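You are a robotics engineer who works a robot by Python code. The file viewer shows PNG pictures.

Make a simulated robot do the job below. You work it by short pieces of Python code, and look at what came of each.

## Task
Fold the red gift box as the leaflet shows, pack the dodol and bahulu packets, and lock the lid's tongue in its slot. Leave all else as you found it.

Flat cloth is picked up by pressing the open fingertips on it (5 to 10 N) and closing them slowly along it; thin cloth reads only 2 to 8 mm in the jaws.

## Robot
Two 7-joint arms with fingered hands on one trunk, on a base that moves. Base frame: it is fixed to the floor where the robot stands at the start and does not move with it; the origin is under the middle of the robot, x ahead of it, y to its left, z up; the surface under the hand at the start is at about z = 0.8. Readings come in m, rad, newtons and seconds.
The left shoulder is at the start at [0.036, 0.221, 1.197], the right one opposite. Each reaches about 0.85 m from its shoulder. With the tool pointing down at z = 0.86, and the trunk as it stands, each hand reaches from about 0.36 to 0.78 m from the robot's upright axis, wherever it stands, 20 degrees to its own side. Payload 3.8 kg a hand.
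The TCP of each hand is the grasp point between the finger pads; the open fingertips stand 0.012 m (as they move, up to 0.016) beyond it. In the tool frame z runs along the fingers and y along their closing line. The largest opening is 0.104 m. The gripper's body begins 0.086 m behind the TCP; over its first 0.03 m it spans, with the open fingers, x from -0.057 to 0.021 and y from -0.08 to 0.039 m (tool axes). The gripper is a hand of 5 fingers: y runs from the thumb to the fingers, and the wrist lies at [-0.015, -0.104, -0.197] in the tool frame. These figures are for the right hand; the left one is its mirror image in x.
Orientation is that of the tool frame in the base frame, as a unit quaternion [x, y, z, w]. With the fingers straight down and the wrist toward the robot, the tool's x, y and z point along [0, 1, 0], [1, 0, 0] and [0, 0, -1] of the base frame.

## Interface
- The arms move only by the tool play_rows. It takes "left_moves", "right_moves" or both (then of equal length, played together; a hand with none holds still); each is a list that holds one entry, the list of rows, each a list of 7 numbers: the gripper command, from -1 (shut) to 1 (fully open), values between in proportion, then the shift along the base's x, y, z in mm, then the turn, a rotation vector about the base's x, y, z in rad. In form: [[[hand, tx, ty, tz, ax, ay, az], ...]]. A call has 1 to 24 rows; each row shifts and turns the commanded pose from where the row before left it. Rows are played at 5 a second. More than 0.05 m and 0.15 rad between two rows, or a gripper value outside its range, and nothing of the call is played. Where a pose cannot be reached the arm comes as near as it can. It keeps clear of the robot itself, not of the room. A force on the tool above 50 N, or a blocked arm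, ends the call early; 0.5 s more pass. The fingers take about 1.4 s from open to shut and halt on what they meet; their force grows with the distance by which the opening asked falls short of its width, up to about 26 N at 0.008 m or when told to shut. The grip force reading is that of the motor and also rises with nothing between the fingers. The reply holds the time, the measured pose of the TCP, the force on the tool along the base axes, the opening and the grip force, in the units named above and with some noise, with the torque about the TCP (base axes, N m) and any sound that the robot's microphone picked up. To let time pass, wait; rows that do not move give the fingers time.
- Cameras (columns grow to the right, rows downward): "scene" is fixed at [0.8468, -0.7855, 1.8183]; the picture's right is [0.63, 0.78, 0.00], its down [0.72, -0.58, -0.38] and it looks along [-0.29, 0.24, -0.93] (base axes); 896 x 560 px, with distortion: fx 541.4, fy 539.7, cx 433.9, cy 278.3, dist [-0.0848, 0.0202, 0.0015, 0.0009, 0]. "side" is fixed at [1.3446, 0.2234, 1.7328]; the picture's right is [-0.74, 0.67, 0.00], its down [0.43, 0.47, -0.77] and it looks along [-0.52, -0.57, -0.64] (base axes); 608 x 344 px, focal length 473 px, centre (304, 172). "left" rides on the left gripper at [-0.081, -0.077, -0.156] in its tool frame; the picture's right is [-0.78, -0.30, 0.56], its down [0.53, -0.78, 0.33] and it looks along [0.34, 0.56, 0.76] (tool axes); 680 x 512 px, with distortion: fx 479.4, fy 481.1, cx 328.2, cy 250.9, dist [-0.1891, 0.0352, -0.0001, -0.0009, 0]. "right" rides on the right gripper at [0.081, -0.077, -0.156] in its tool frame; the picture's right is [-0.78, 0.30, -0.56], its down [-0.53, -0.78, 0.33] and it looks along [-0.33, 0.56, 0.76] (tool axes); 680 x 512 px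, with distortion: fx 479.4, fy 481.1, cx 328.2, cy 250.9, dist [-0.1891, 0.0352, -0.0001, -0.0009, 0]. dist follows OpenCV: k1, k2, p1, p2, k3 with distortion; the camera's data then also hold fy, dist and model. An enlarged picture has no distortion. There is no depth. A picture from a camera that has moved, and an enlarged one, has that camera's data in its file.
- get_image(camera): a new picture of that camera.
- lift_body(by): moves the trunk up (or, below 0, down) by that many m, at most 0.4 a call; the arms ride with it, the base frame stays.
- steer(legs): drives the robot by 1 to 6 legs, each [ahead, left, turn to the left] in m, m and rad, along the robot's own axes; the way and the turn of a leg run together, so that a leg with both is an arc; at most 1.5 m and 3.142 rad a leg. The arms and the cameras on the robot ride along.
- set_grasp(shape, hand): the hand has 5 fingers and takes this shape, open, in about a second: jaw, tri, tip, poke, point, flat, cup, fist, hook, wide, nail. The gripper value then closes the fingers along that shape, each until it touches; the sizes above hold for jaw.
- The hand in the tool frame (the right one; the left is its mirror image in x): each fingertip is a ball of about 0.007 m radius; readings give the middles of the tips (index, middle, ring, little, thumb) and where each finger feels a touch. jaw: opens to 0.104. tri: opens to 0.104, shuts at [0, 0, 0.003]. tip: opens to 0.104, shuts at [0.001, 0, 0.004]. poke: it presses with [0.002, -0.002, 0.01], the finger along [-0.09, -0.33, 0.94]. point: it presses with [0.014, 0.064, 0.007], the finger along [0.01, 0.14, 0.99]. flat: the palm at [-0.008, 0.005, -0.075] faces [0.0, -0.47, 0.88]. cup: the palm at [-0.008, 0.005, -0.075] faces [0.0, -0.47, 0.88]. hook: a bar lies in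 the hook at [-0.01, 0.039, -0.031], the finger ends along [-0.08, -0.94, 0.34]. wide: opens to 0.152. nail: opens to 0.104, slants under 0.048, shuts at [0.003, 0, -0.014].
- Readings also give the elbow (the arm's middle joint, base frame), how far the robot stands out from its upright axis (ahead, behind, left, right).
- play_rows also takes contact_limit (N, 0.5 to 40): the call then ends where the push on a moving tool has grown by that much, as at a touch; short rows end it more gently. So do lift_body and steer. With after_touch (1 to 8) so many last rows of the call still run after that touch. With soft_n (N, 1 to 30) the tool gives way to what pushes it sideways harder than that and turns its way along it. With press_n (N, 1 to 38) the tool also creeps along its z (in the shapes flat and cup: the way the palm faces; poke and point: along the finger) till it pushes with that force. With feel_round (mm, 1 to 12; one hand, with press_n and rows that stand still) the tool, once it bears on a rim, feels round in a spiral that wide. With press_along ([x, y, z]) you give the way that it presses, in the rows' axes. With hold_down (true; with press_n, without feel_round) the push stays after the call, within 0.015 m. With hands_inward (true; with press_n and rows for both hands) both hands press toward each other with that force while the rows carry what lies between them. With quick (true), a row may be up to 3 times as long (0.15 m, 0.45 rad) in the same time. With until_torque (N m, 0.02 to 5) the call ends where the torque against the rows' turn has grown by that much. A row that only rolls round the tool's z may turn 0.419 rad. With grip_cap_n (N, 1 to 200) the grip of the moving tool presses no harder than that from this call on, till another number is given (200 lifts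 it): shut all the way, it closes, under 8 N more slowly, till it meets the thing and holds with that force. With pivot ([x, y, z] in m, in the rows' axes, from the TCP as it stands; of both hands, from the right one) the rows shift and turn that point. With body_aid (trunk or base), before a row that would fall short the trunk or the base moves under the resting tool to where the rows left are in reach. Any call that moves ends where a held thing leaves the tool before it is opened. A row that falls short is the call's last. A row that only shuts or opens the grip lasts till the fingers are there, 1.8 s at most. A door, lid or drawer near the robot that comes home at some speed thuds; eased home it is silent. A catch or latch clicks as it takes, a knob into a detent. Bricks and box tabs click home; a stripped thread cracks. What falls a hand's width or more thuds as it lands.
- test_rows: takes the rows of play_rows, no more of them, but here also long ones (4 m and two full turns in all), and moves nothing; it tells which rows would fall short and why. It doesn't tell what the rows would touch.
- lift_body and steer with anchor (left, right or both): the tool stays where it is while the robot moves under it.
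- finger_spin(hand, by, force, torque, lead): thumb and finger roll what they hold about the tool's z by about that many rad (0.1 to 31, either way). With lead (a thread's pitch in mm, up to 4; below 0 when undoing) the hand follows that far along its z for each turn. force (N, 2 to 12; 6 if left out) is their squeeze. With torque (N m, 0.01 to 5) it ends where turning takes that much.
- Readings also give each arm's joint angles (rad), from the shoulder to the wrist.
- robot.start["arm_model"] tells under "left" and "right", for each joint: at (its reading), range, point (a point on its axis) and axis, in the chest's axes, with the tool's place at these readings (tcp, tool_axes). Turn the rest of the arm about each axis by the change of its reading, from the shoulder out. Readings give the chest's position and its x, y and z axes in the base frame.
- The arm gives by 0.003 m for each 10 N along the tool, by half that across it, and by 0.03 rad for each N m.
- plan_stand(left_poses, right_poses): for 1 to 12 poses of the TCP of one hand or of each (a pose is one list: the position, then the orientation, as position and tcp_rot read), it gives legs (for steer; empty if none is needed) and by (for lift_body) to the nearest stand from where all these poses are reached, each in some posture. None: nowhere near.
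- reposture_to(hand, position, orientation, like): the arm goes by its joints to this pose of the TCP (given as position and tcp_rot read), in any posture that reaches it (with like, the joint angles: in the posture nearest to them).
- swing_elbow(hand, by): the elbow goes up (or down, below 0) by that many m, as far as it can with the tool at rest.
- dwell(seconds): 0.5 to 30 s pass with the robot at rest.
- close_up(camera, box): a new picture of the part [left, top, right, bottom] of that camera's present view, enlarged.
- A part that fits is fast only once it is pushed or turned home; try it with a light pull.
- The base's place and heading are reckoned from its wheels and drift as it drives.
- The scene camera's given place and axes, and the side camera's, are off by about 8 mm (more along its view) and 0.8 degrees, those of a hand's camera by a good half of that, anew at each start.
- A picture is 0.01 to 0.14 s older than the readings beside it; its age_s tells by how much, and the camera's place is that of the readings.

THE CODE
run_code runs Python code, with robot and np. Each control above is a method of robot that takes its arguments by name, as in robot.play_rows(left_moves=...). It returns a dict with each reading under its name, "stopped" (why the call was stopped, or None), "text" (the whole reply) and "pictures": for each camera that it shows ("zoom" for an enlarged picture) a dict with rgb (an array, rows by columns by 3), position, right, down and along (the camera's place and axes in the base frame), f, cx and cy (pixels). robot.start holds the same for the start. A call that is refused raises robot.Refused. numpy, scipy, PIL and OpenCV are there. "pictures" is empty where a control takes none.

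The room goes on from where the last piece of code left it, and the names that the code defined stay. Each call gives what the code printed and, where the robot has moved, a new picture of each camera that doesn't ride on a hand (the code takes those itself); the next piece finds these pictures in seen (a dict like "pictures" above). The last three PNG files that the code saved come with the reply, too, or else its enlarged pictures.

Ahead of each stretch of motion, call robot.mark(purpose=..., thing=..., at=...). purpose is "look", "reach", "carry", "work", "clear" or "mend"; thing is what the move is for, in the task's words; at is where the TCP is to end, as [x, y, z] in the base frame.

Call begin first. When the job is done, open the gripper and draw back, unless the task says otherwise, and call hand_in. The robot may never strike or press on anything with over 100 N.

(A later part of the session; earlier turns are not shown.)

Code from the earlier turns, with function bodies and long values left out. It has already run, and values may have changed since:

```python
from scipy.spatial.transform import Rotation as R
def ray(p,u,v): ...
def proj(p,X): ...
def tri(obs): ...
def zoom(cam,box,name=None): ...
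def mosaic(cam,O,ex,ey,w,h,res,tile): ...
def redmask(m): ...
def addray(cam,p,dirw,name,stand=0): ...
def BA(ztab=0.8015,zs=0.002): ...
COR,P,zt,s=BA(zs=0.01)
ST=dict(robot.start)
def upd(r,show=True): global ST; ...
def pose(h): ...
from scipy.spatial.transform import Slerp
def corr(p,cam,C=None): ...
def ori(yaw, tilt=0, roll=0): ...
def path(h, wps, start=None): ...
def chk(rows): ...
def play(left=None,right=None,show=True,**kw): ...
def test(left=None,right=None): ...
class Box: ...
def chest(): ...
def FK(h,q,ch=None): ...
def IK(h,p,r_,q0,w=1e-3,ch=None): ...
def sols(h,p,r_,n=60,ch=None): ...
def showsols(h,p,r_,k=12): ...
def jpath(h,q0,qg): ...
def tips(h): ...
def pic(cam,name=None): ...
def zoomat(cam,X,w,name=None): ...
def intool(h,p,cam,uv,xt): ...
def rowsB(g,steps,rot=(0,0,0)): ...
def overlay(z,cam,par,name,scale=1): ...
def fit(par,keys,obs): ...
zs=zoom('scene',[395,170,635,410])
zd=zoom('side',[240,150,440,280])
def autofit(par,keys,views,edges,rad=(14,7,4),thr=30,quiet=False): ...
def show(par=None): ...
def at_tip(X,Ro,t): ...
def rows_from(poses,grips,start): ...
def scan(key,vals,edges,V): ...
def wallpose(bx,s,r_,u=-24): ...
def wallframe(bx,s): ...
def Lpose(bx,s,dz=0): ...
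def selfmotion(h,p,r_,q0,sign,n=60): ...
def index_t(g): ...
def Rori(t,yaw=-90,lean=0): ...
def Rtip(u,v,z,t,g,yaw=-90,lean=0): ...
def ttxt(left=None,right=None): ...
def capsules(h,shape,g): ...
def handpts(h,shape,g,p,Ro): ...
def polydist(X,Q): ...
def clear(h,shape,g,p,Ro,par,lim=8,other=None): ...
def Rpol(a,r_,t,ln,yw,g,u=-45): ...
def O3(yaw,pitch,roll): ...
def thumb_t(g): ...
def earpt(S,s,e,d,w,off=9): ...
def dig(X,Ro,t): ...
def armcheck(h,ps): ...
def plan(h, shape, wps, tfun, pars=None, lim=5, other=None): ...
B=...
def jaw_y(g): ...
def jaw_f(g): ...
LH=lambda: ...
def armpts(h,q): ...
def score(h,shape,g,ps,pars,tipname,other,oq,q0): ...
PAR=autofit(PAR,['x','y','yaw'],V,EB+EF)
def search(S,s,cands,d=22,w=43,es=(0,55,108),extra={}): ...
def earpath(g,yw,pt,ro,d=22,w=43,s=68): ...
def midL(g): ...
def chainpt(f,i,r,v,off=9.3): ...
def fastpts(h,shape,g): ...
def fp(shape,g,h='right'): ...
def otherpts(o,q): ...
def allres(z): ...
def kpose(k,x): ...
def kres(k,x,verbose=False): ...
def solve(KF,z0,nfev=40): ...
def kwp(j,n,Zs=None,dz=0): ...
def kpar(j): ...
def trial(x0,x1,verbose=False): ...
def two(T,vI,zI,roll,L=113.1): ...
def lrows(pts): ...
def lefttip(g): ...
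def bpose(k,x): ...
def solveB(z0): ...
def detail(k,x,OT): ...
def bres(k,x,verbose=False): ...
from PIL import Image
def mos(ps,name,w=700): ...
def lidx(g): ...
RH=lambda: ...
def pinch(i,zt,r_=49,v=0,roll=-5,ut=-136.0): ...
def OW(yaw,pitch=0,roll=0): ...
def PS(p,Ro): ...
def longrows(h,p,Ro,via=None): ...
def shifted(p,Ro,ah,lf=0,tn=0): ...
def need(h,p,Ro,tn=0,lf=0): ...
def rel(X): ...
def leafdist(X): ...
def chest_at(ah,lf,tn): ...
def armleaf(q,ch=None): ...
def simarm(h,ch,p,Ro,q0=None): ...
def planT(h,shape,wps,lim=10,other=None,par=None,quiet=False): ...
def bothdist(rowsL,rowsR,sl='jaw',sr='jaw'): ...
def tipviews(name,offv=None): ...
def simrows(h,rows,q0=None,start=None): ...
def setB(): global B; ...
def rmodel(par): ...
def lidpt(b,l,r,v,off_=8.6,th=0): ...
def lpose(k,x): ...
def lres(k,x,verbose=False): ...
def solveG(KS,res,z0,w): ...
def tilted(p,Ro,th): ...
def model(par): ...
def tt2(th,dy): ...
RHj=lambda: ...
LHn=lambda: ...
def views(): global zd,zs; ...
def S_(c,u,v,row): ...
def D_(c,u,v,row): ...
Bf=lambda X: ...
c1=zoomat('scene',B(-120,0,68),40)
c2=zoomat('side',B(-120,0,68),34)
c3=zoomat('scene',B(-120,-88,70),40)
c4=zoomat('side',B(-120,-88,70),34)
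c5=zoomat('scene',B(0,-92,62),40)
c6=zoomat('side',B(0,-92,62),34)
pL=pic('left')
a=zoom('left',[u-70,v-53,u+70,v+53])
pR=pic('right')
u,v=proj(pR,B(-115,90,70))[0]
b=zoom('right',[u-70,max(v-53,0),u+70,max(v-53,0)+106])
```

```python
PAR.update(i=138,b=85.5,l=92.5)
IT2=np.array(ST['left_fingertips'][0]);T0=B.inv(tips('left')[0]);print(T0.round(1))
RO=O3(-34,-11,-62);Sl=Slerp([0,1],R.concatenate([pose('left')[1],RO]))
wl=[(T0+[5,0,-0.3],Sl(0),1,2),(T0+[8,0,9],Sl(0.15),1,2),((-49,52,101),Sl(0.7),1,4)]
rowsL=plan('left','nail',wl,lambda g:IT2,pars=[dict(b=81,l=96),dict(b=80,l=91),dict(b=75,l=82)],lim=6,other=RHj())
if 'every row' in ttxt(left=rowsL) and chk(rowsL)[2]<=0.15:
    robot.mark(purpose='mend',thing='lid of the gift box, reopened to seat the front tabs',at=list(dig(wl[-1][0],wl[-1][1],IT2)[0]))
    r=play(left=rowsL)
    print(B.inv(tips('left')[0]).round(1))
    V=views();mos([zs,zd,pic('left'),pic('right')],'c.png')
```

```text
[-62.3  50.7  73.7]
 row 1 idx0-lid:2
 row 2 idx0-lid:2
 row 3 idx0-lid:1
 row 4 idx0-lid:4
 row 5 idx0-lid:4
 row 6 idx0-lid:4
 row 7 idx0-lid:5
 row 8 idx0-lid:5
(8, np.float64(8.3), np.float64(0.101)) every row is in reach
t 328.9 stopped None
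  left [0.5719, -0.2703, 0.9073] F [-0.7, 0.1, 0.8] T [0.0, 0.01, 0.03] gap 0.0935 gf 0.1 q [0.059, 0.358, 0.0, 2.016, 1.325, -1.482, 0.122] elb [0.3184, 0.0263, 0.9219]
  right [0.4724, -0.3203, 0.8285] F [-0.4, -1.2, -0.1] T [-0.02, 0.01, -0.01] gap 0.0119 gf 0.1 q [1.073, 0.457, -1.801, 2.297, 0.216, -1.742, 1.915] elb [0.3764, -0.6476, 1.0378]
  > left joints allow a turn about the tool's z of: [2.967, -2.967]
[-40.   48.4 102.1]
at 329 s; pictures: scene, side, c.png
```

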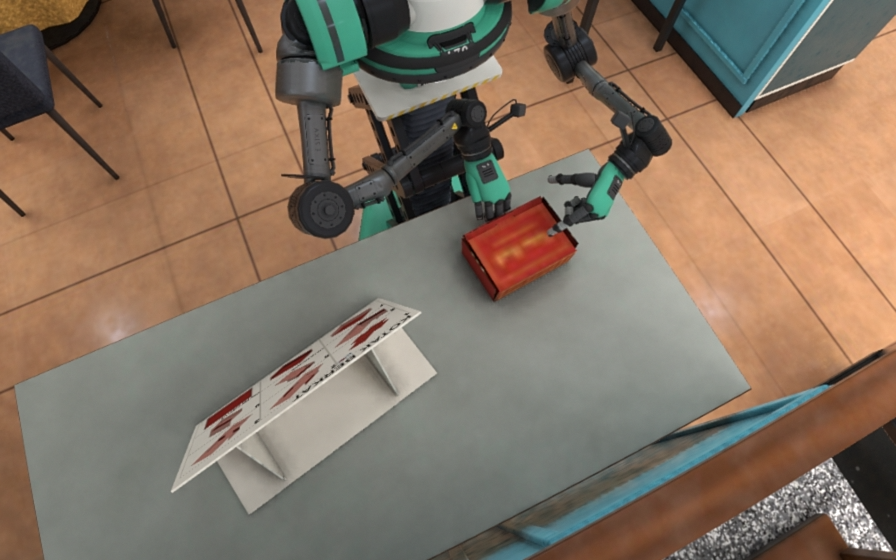

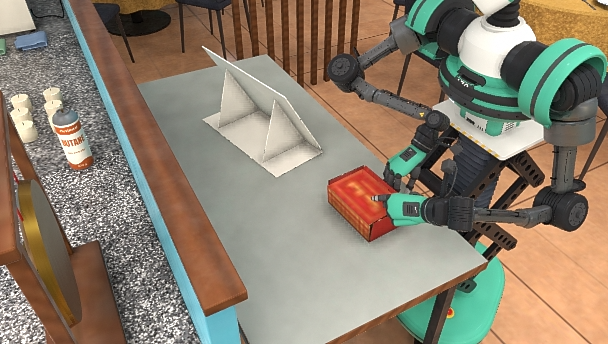

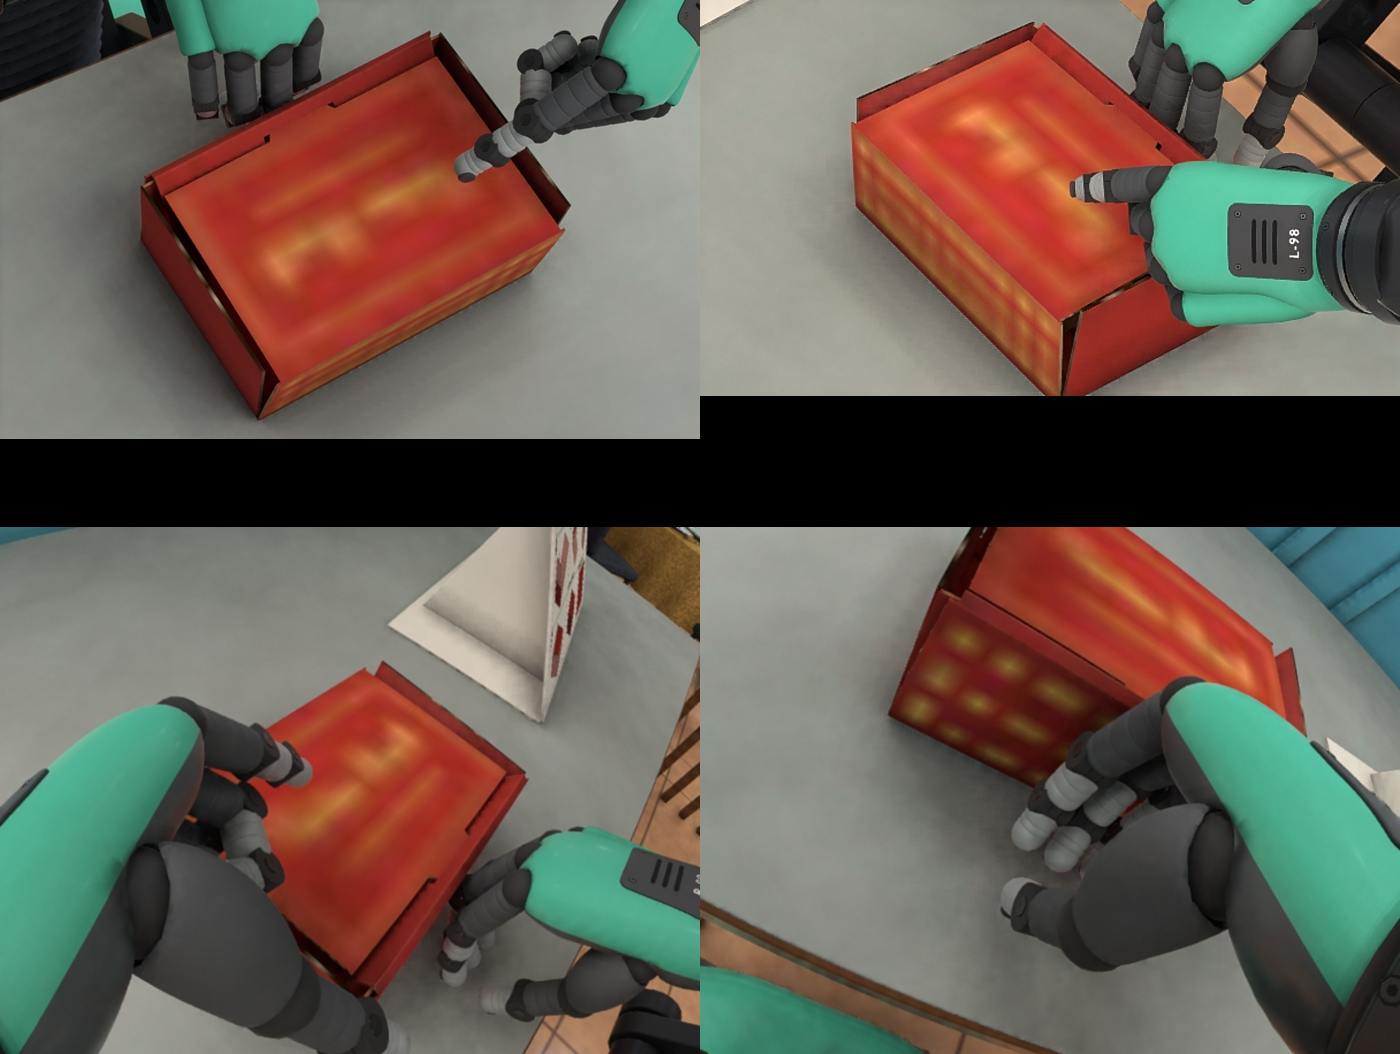

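```python
IT3=np.array(ST['left_fingertips'][0]);print(IT3)
RG=O3(-40,13,-32)
wl=[((-40,49,86),Slerp([0,1],R.concatenate([pose('left')[1],RG]))(0.85),1,3),((-40,49,78),RG,1,1)]
rowsL=plan('left','nail',wl,lambda g:IT3,lim=6,other=RHj())
print(clear('left','nail',1,*dig((-40,49,72),RG,IT3),PAR,8))
robot.mark(purpose='mend',thing='lid of the gift box, reopened to seat the front tabs',at=list(dig((-32,49,73),RG,IT3)[0]))
r=play(left=rowsL,show=False)
r=play(left=rowsB(1,[(0,0,-2.5),(0,0,-2),(0,0,-1.5),(0,0,-1)]),contact_limit=4)
print(B.inv(tips('left')[0]).round(1))
if r['left_contact_force'][2]>2.5:
    r=play(left=rowsB(1,[(2,0,-0.2),(2.5,0,-0.2),(2.5,0,-0.2),(1.5,0,0)]))
    print(B.inv(tips('left')[0]).round(1))
mos([zoomat('scene',B(-120,0,68),40),zoomat('scene',B(0,-92,62),40),zoomat('side',B(-60,0,45),140),pic('left')],'c.png')
```

```text
[-0.0002  0.0585  0.0021]
 row 4 idx0-lid:1
(4, np.float64(10.2), np.float64(0.129)) every row is in reach
mid0-sideL:6 mid1-sideL:2 mid2-sideL:5 ring1-sideL:7 ring2-sideL:6 idx0-lid:-5 idx1-lid:8
t 333.8 stopped None
  left [0.5766, -0.2654, 0.8639] F [-0.2, 0.9, 2.1] T [-0.07, -0.06, -0.01] gap 0.099 gf 0.0 q [-0.084, 0.372, -0.019, 2.087, 1.208, -1.258, -0.312] elb [0.2793, 0.0373, 0.9254]
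  right [0.4723, -0.3201, 0.8286] F [-0.2, -0.7, -0.5] T [-0.02, 0.03, 0.0] gap 0.0119 gf 0.1 q [1.073, 0.457, -1.801, 2.297, 0.216, -1.742, 1.915] elb [0.3764, -0.6476, 1.0378]
  > left_touch: [[0.0021, 0.0572, 0.0073], -, -, -, -]
  > left joints allow a turn about the tool's z of: [2.967, -1.571]
  > heard: click
[-41.1  49.6  75.1]
at 334 s; pictures: scene, side, c.png
```

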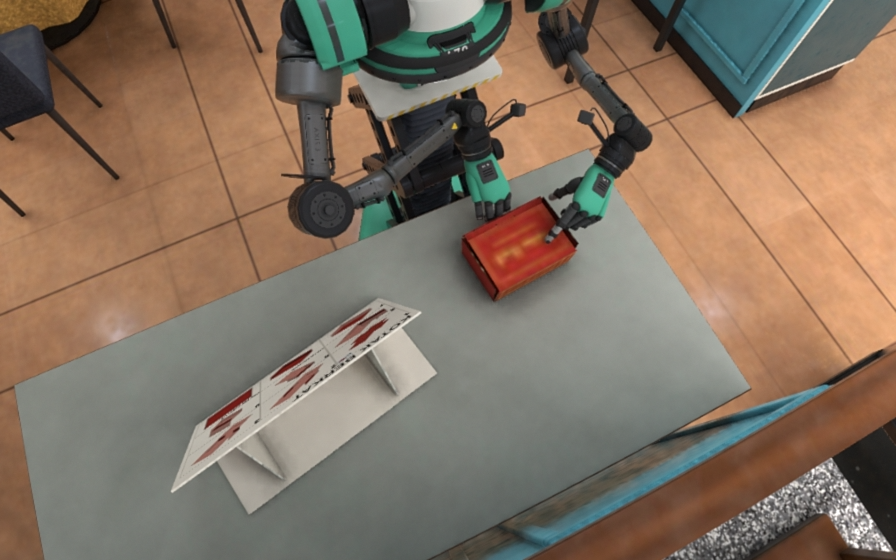

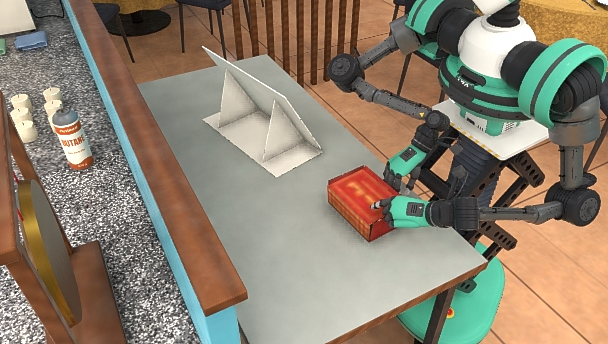

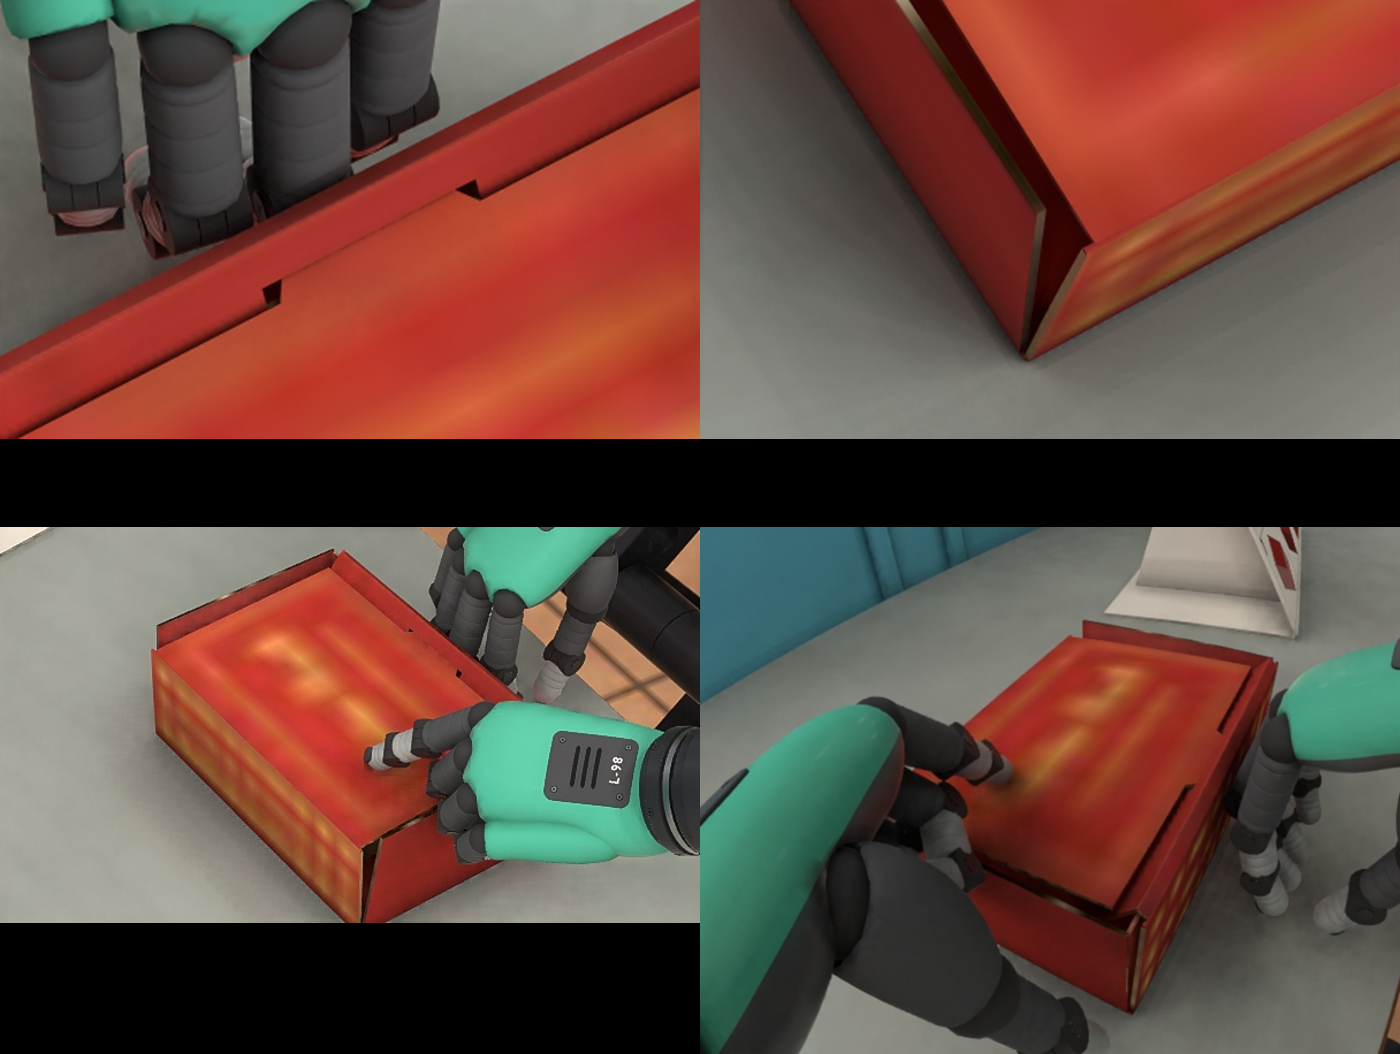

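```python
print(ST['left_fingertips'][0],B.inv(pose('left')[0]).round(1))
r=play(left=rowsB(1,[(0,0,-2),(2,0,-0.3),(2.5,0,-0.2),(2.5,0,-0.2),(2,0,0)]))
print(B.inv(tips('left')[0]).round(1),ST['left_fingertips'][0],B.inv(pose('left')[0]).round(1))
mos([zoomat('scene',B(-120,0,68),40),zoomat('scene',B(0,-92,62),40),zoomat('side',B(-60,0,45),140),pic('left')],'c.png')
```

```text
[-0.0016, 0.0587, 0.0016] [-83.5  88.2  62.4]
t 335.3 stopped None
  left [0.585, -0.2681, 0.8606] F [-1.5, -1.1, 5.2] T [-0.2, -0.18, -0.05] gap 0.0909 gf 0.0 q [-0.058, 0.37, -0.026, 2.053, 1.218, -1.255, -0.33] elb [0.2864, 0.0349, 0.9238]
  right [0.472, -0.3204, 0.8286] F [-0.4, 0.7, -0.1] T [-0.02, 0.02, 0.02] gap 0.0119 gf 0.0 q [1.073, 0.457, -1.801, 2.297, 0.216, -1.742, 1.915] elb [0.3764, -0.6476, 1.0378]
  > left_touch: [[0.0012, 0.0568, 0.0058], -, -, -, -]
  > left joints allow a turn about the tool's z of: [2.967, -1.571]
[-33.1  48.6  71.9] [-0.0015, 0.058, 0.0017] [-74.8  86.9  59.1]
at 336 s; pictures: scene, side, c.png
```

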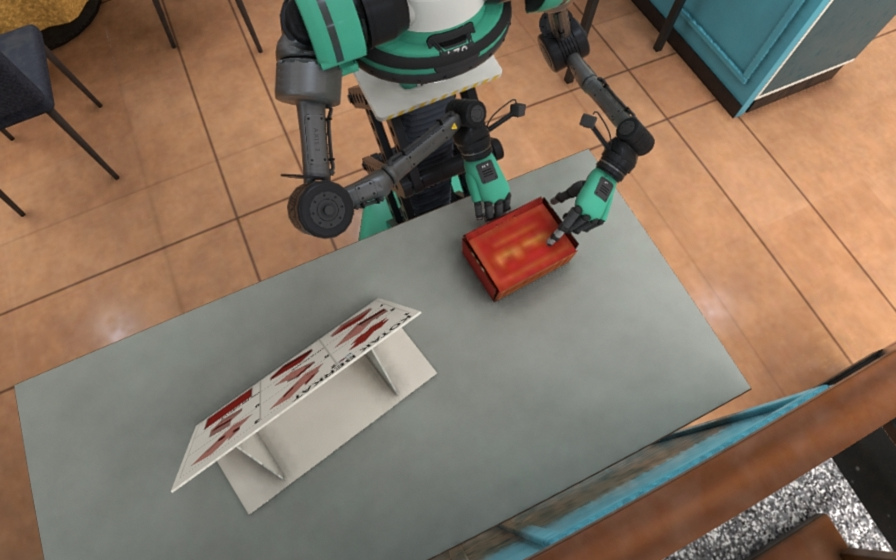

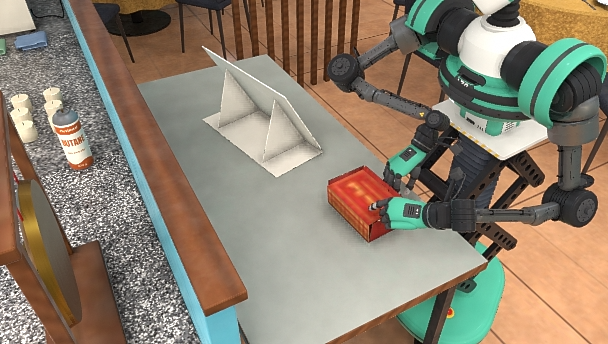

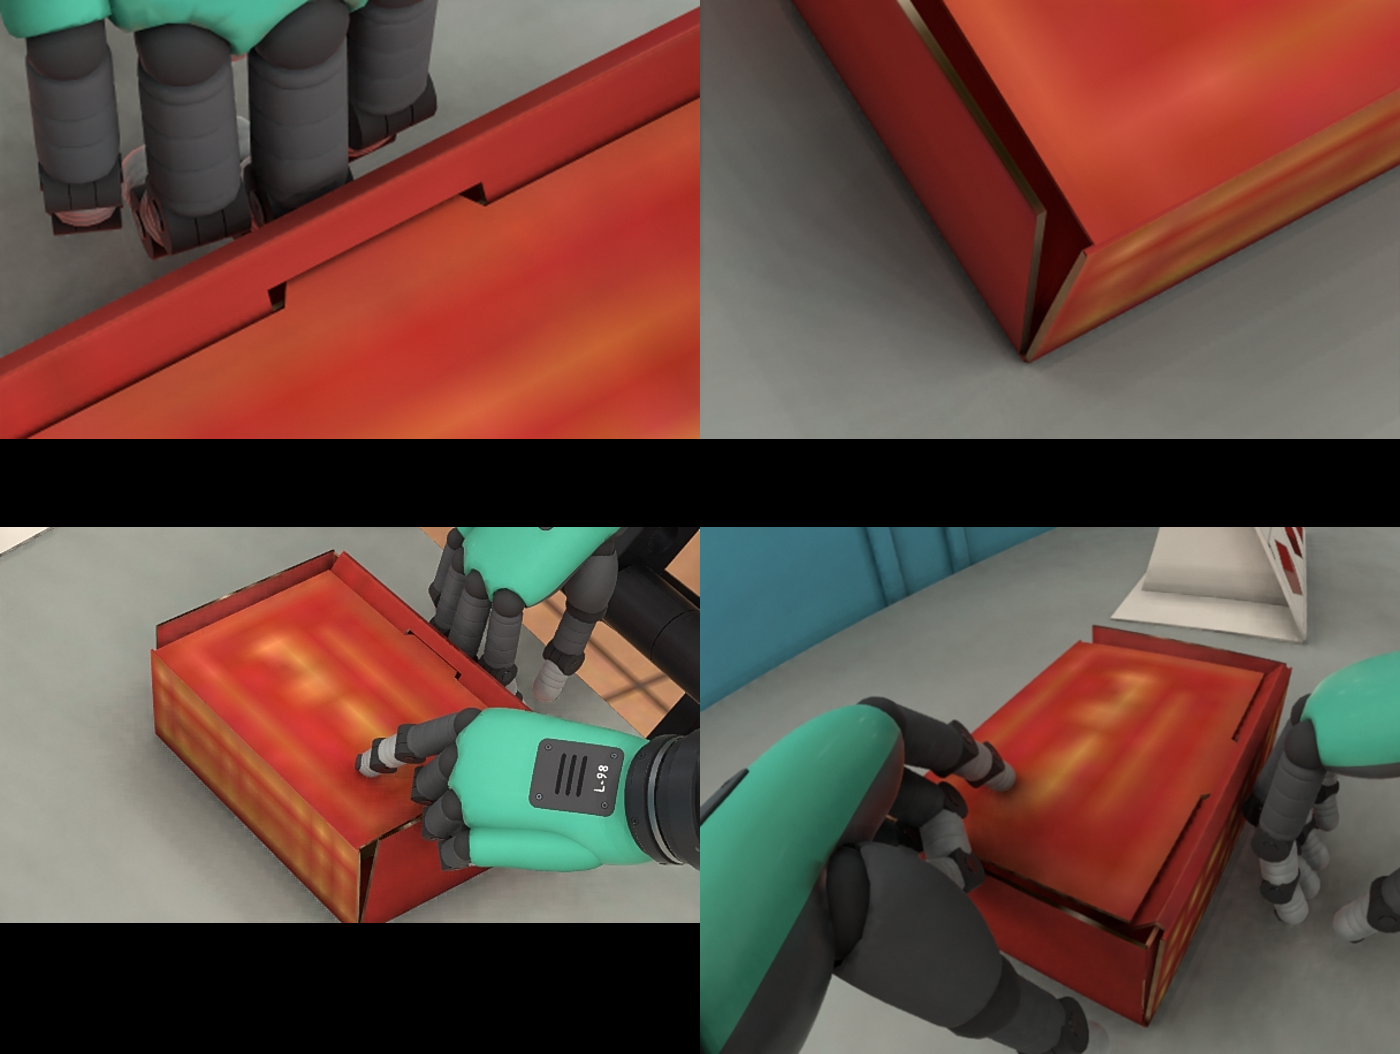

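```python
c=zoomat('scene',B(-70,0,50),170); d=zoomat('side',B(-70,0,50),140)
l=pic('left'); r=pic('right')
mos([c,d,l,r],'a.png',w=800)
mos([pic('scene'),pic('side')],'b.png',w=800)
```

```text
at 340 s; pictures: a.png, b.png
```

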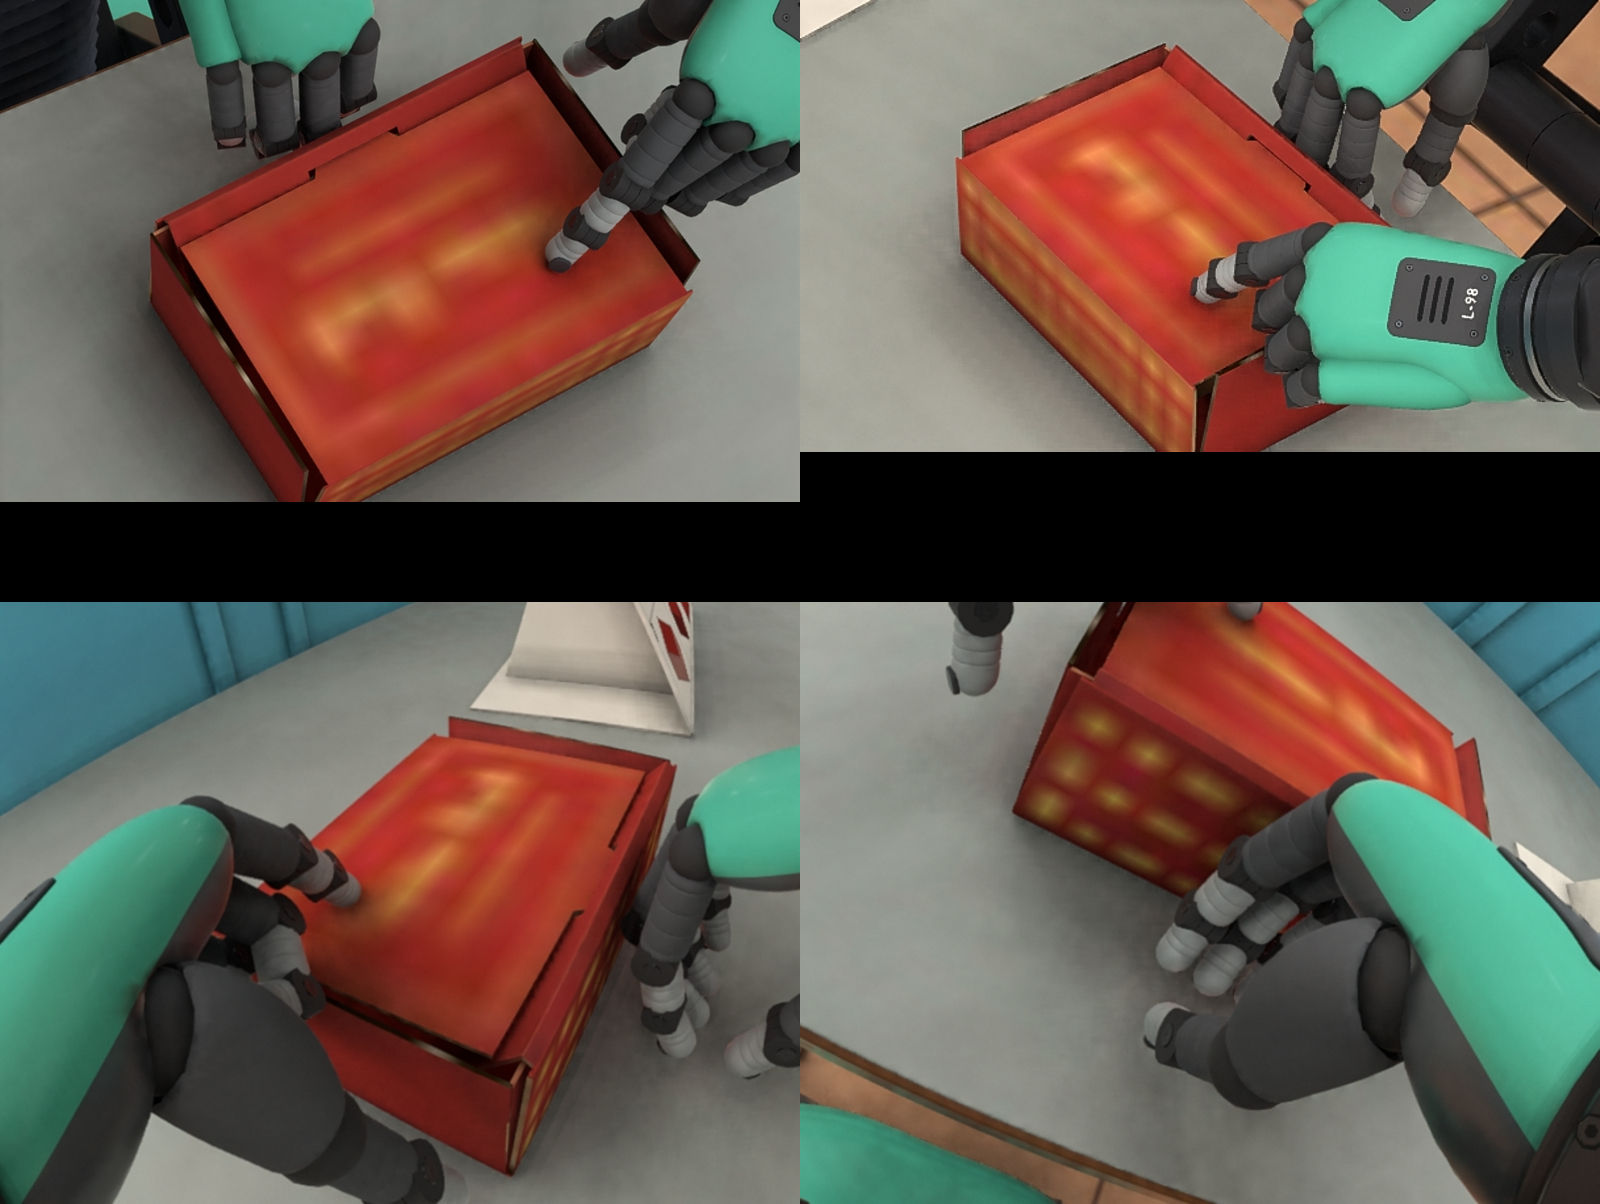

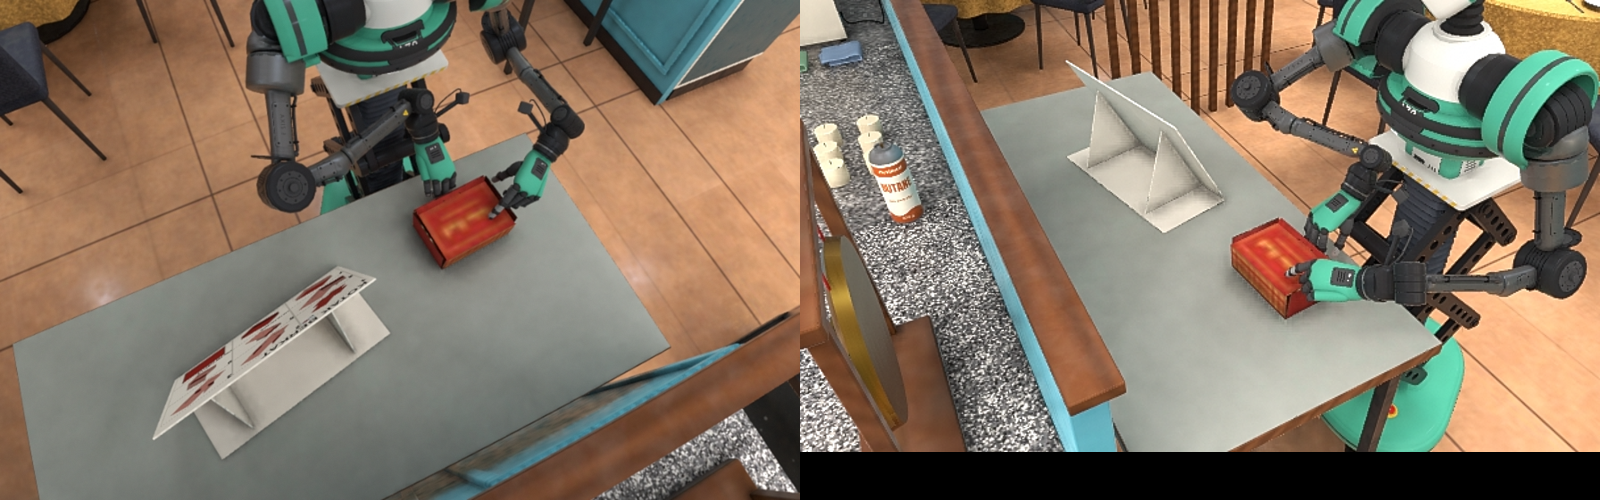

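```python
c=zoomat('scene',B(-118,0,70),80); d=zoomat('side',B(-118,0,70),70)
e=zoom('left',[440,130,600,290]); f=zoom('left',[380,330,520,470])
mos([c,d,e,f],'a.png',w=800)
c2=zoomat('scene',B(-115,-88,65),60); d2=zoomat('scene',B(-115,88,65),60)
e2=zoomat('side',B(-5,88,50),60); f2=zoomat('scene',B(-5,-88,50),70)
mos([c2,d2,e2,f2],'b.png',w=800)
print(ST['text'])
```

```text
time: 335.3
left_position: [0.585, -0.2681, 0.8606]
left_tcp_rot: [0.907, 0.296, -0.222, 0.2]
left_contact_force: [-1.5, -1.1, 5.2]
left_wrist_torque: [-0.2, -0.18, -0.05]
left_finger_gap: 0.0909
left_grasp_force: 0.0
left_shape: nail
left_fingertips: [[-0.0015, 0.058, 0.0017], [0.0092, -0.0041, -0.0464], [0.0253, -0.0063, -0.0553], [0.0373, -0.008, -0.062], [-0.0001, -0.058, 0.0024]]
left_touch: [[0.0012, 0.0568, 0.0058], -, -, -, -]
left_joint angles: [-0.058, 0.37, -0.026, 2.053, 1.218, -1.255, -0.33]
left_elbow: [0.2864, 0.0349, 0.9238]
right_position: [0.472, -0.3204, 0.8286]
right_tcp_rot: [0.795, 0.606, 0.034, -0.023]
right_contact_force: [-0.4, 0.7, -0.1]
right_wrist_torque: [-0.02, 0.02, 0.02]
right_finger_gap: 0.0119
right_grasp_force: 0.0
right_shape: jaw
right_fingertips: [[0.0062, 0.0128, 0.004], [-0.0115, 0.0122, 0.0047], [-0.0273, 0.0129, -0.0005], [-0.0425, 0.0152, -0.0122], [0.0005, -0.0131, 0.0031]]
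right_joint angles: [1.073, 0.457, -1.801, 2.297, 0.216, -1.742, 1.915]
right_elbow: [0.3764, -0.6476, 1.0378]
left joints allow a turn about the tool's z of: [2.967, -1.571]
trunk travel left (down, up): [-0.272, 0.184]
robot x, y, heading: [0.1922, -0.2776, -0.226]
stands out: [0.451, 0.36, 0.391, 0.39]
chest position: [0.1881, -0.2761, 1.2009]
chest axes: [[0.9717, -0.2186, -0.0897], [0.2195, 0.9756, 0.0002], [0.0875, -0.0198, 0.996]]
at 345 s; pictures: a.png, b.png
```

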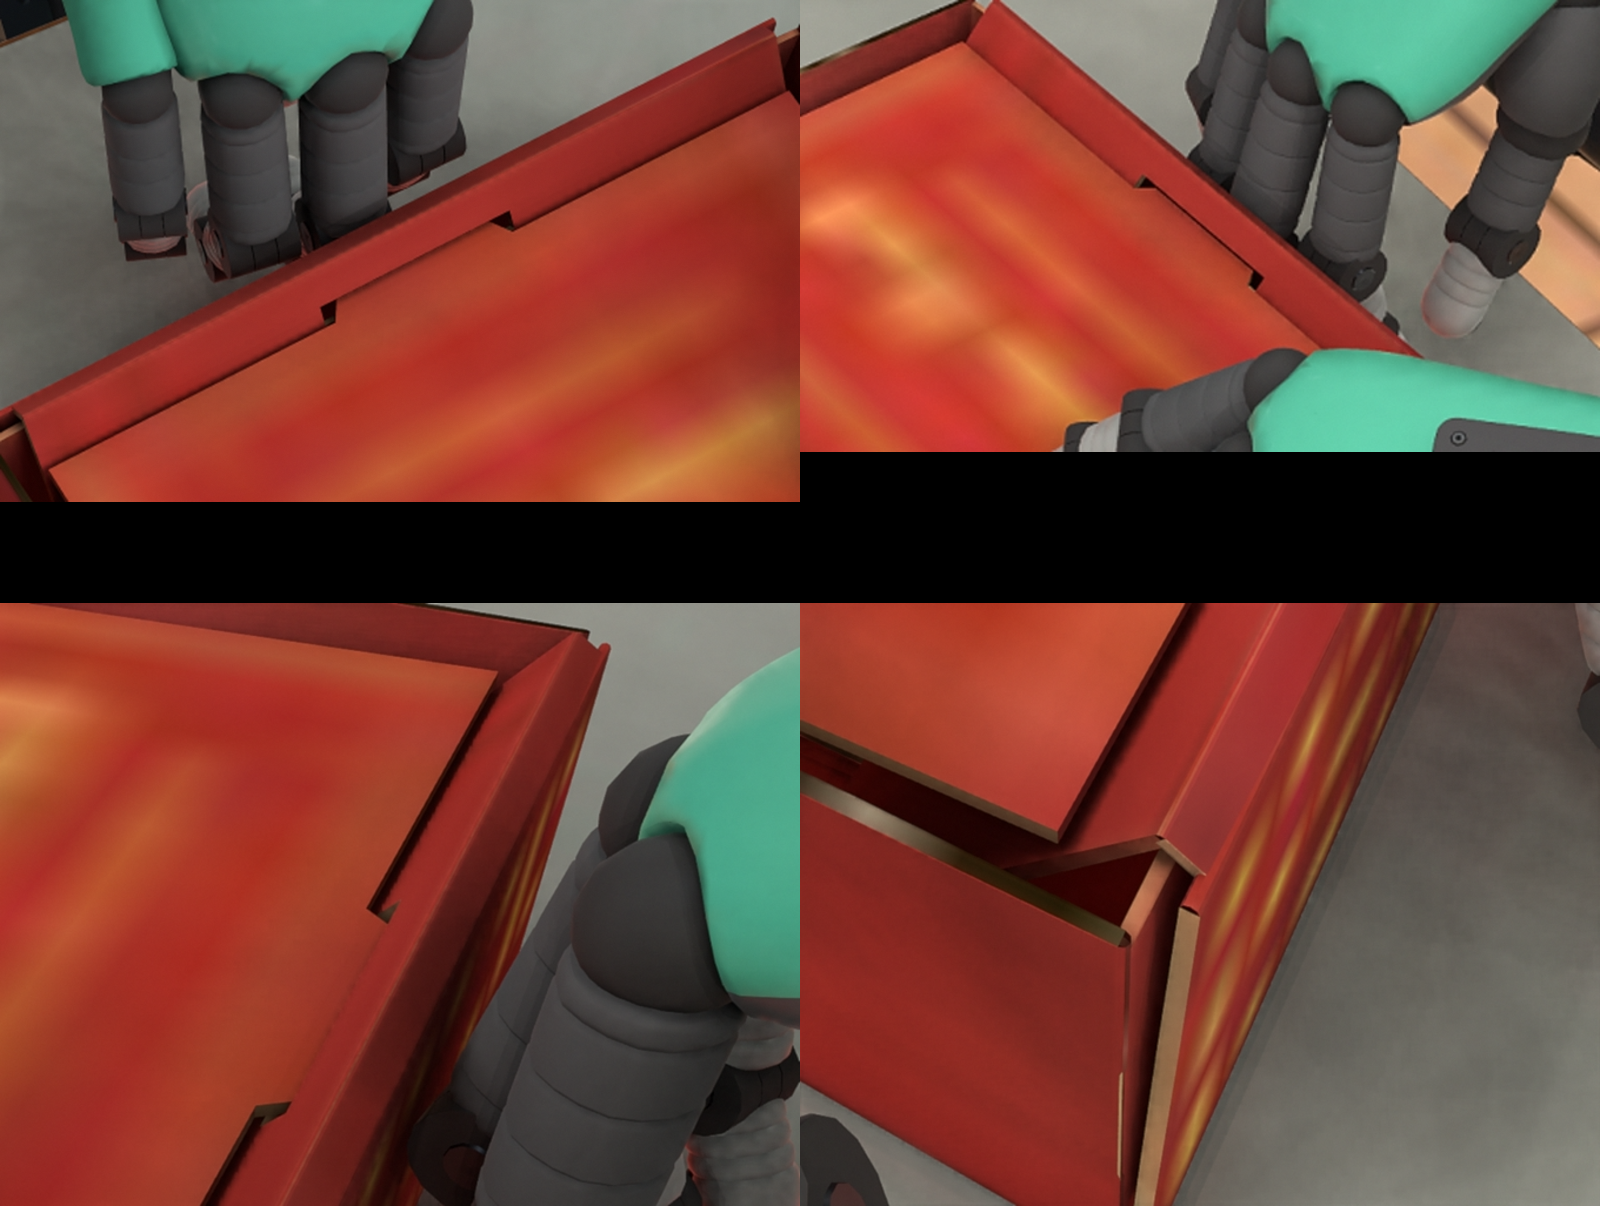

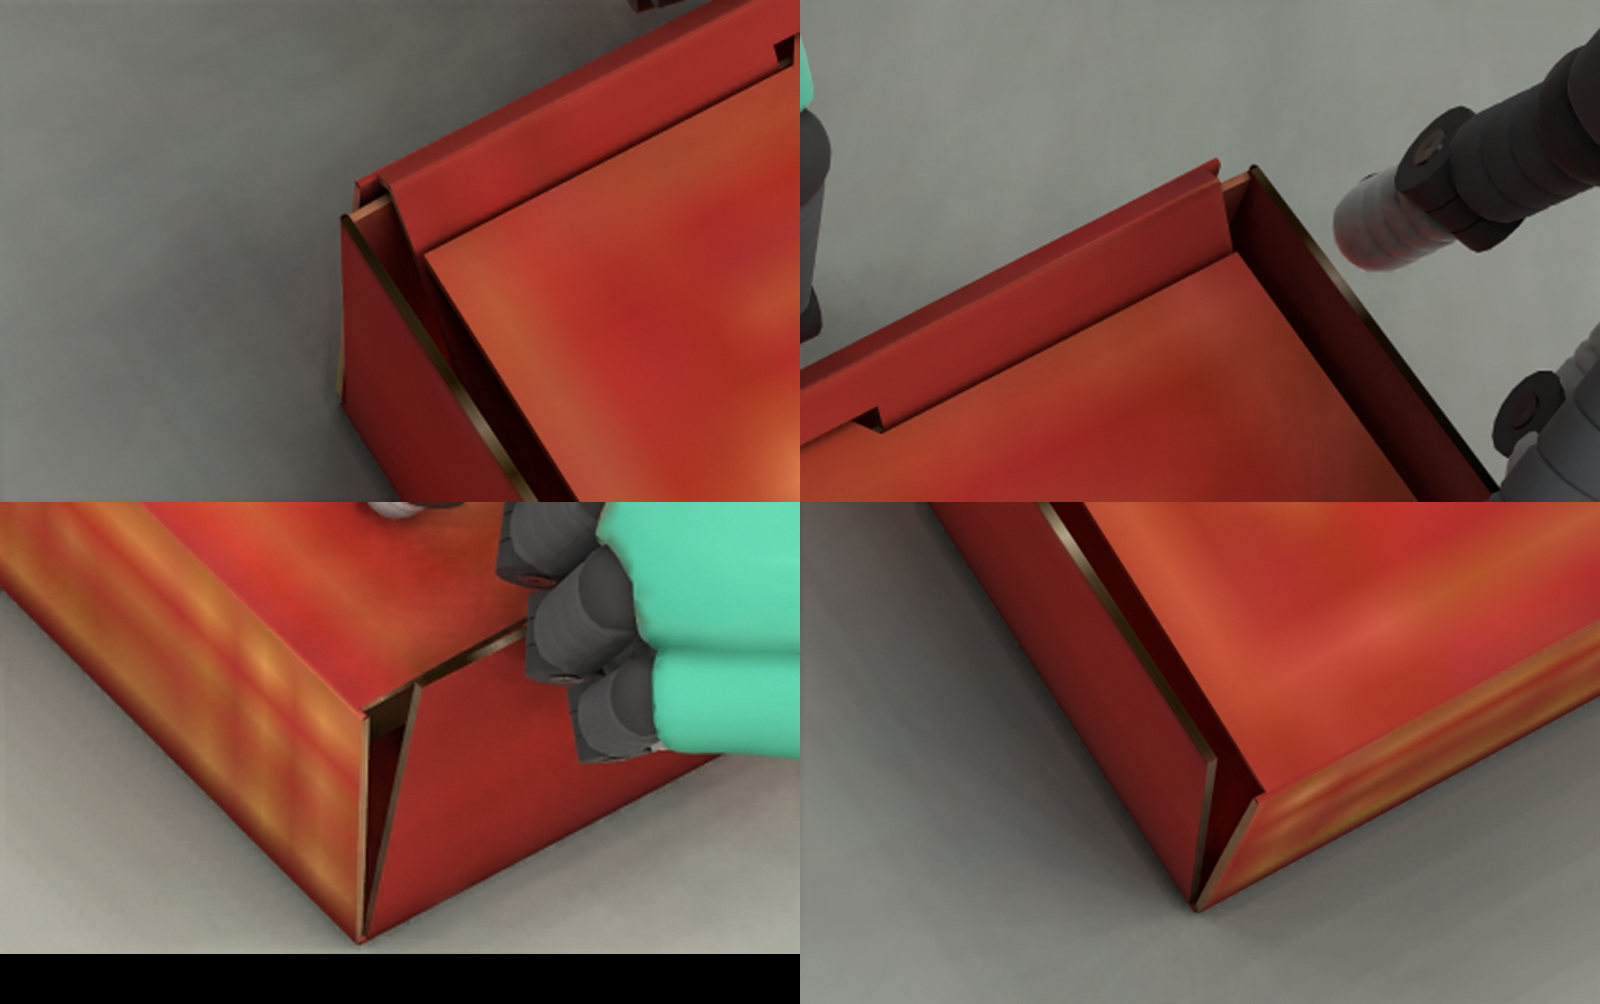

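```python
f=zoom('left',[420,360,510,428]); 
im=Image.fromarray(f['rgb']); print(im.size); im=im.resize((1360,int(1360*im.height/im.width)),Image.BICUBIC); im.save('a.png')
fz=f
print({k:v for k,v in f.items() if k!='rgb'})
print(COR.keys())
```

```text
(680, 513)
{'position': array([ 0.5221, -0.1713,  1.0151]), 'right': array([-0.9043, -0.4084, -0.1242]), 'down': array([-0.1926,  0.6501, -0.7351]), 'along': array([ 0.381 , -0.6408, -0.6665]), 'f': 3215.4, 'cx': -620.5, 'cy': -741.9, 'age_s': 0.043}
dict_keys(['scene', 'side', 'right', 'left'])
at 347 s; pictures: a.png
```

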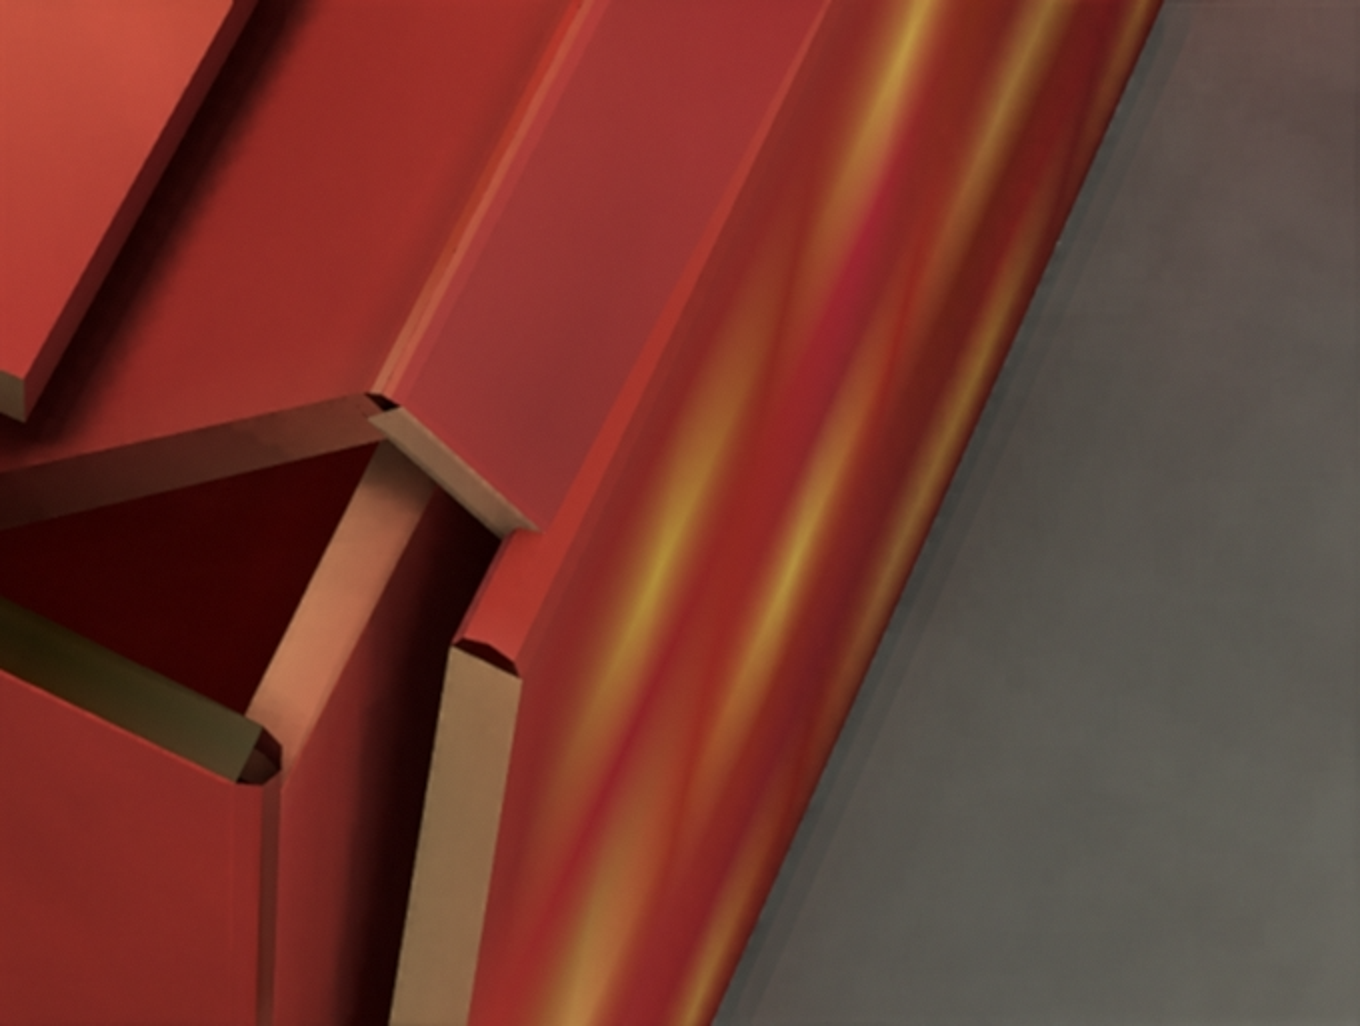

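```python
def onv(p,cam,u,v,vv):
    q=corr(p,cam); r=ray(q,u,v); o=np.array(q['position'])
    a=B.inv(o); b=B.inv(o+r*0.2); t=(vv-a[1])/(b[1]-a[1]); return (a+t*(b-a)).round(1)
pts={'front top out':((521,680),91.8),'front top in':((450,647),91.8),'front low out':((466,1024),91.8),
'spine out lo':((537,530),88.3),'spine out hi':((400,406),88.3),'spine in hi':((368,417),88.3),'spine in lo':((505,540),88.3),
'inner out top':((365,394),87),'inner out low':((0,472),87),'inner in low':((0,529),87),'inner in top':((380,440),87),
'lid top':((25,379),87.7),'lid bot':((24,420),87.7),'side top out':((236,780),95),'side top in':((258,725),93.5)}
for k,((u,v),vv) in pts.items(): print(k,onv(fz,'left',u/2,v/2,vv))
print(COR['left'])
```

```text
front top out [-128.6   91.8   66.2]
front top in [-126.8   91.8   66.1]
front low out [-128.2   91.8   48.3]
spine out lo [-127.5   88.3   66.9]
spine out hi [-123.9   88.3   69.6]
spine in hi [-123.1   88.3   68.4]
spine in lo [-126.8   88.3   65.8]
inner out top [-122.5   87.    67.1]
inner out low [-112.6   87.    55.2]
inner in low [-112.6   87.    52.3]
inner in top [-123.    87.    65.4]
lid top [-113.6   87.7   61.7]
lid bot [-113.6   87.7   59.7]
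side top out [-122.9   95.    61.1]
side top in [-122.8   93.5   61.4]
[-9.56875170e-25  8.78477258e-26 -3.52254406e-23 -2.92601590e-25
 -7.32982655e-24  1.43745875e-23]
at 347 s; pictures: none, as the robot has not moved
```

```python
pl,rl=pose('left');pr,rr=pose('right')
print(B.inv(pl).round(1),B.inv(pr).round(1)); print(np.array([B.inv(t) for t in tips('left')]).round(1)); print(np.array([B.inv(t) for t in tips('right')]).round(1))
print((rl*O3(-40,13,-32).inv()).magnitude(),(rr*O3(-5.6,0,5).inv()).magnitude())
show_=views(); show()
```

```text
[-74.8  86.9  59.1] [-177.6   16.6   27.1]
[[ -33.1   48.6   71.9]
 [ -62.7  119.5   91.5]
 [ -52.3  134.7   89.9]
 [ -44.5  146.1   88.7]
 [-118.3  122.1   43.8]]
[[-164.2   21.7   23.7]
 [-166.5    4.3   21.5]
 [-167.5  -11.8   25.4]
 [-166.9  -28.1   35.9]
 [-190.5   18.6   24. ]]
0.012779824855412219 0.008043465100996097
at 349 s; pictures: a.png, b.png
```

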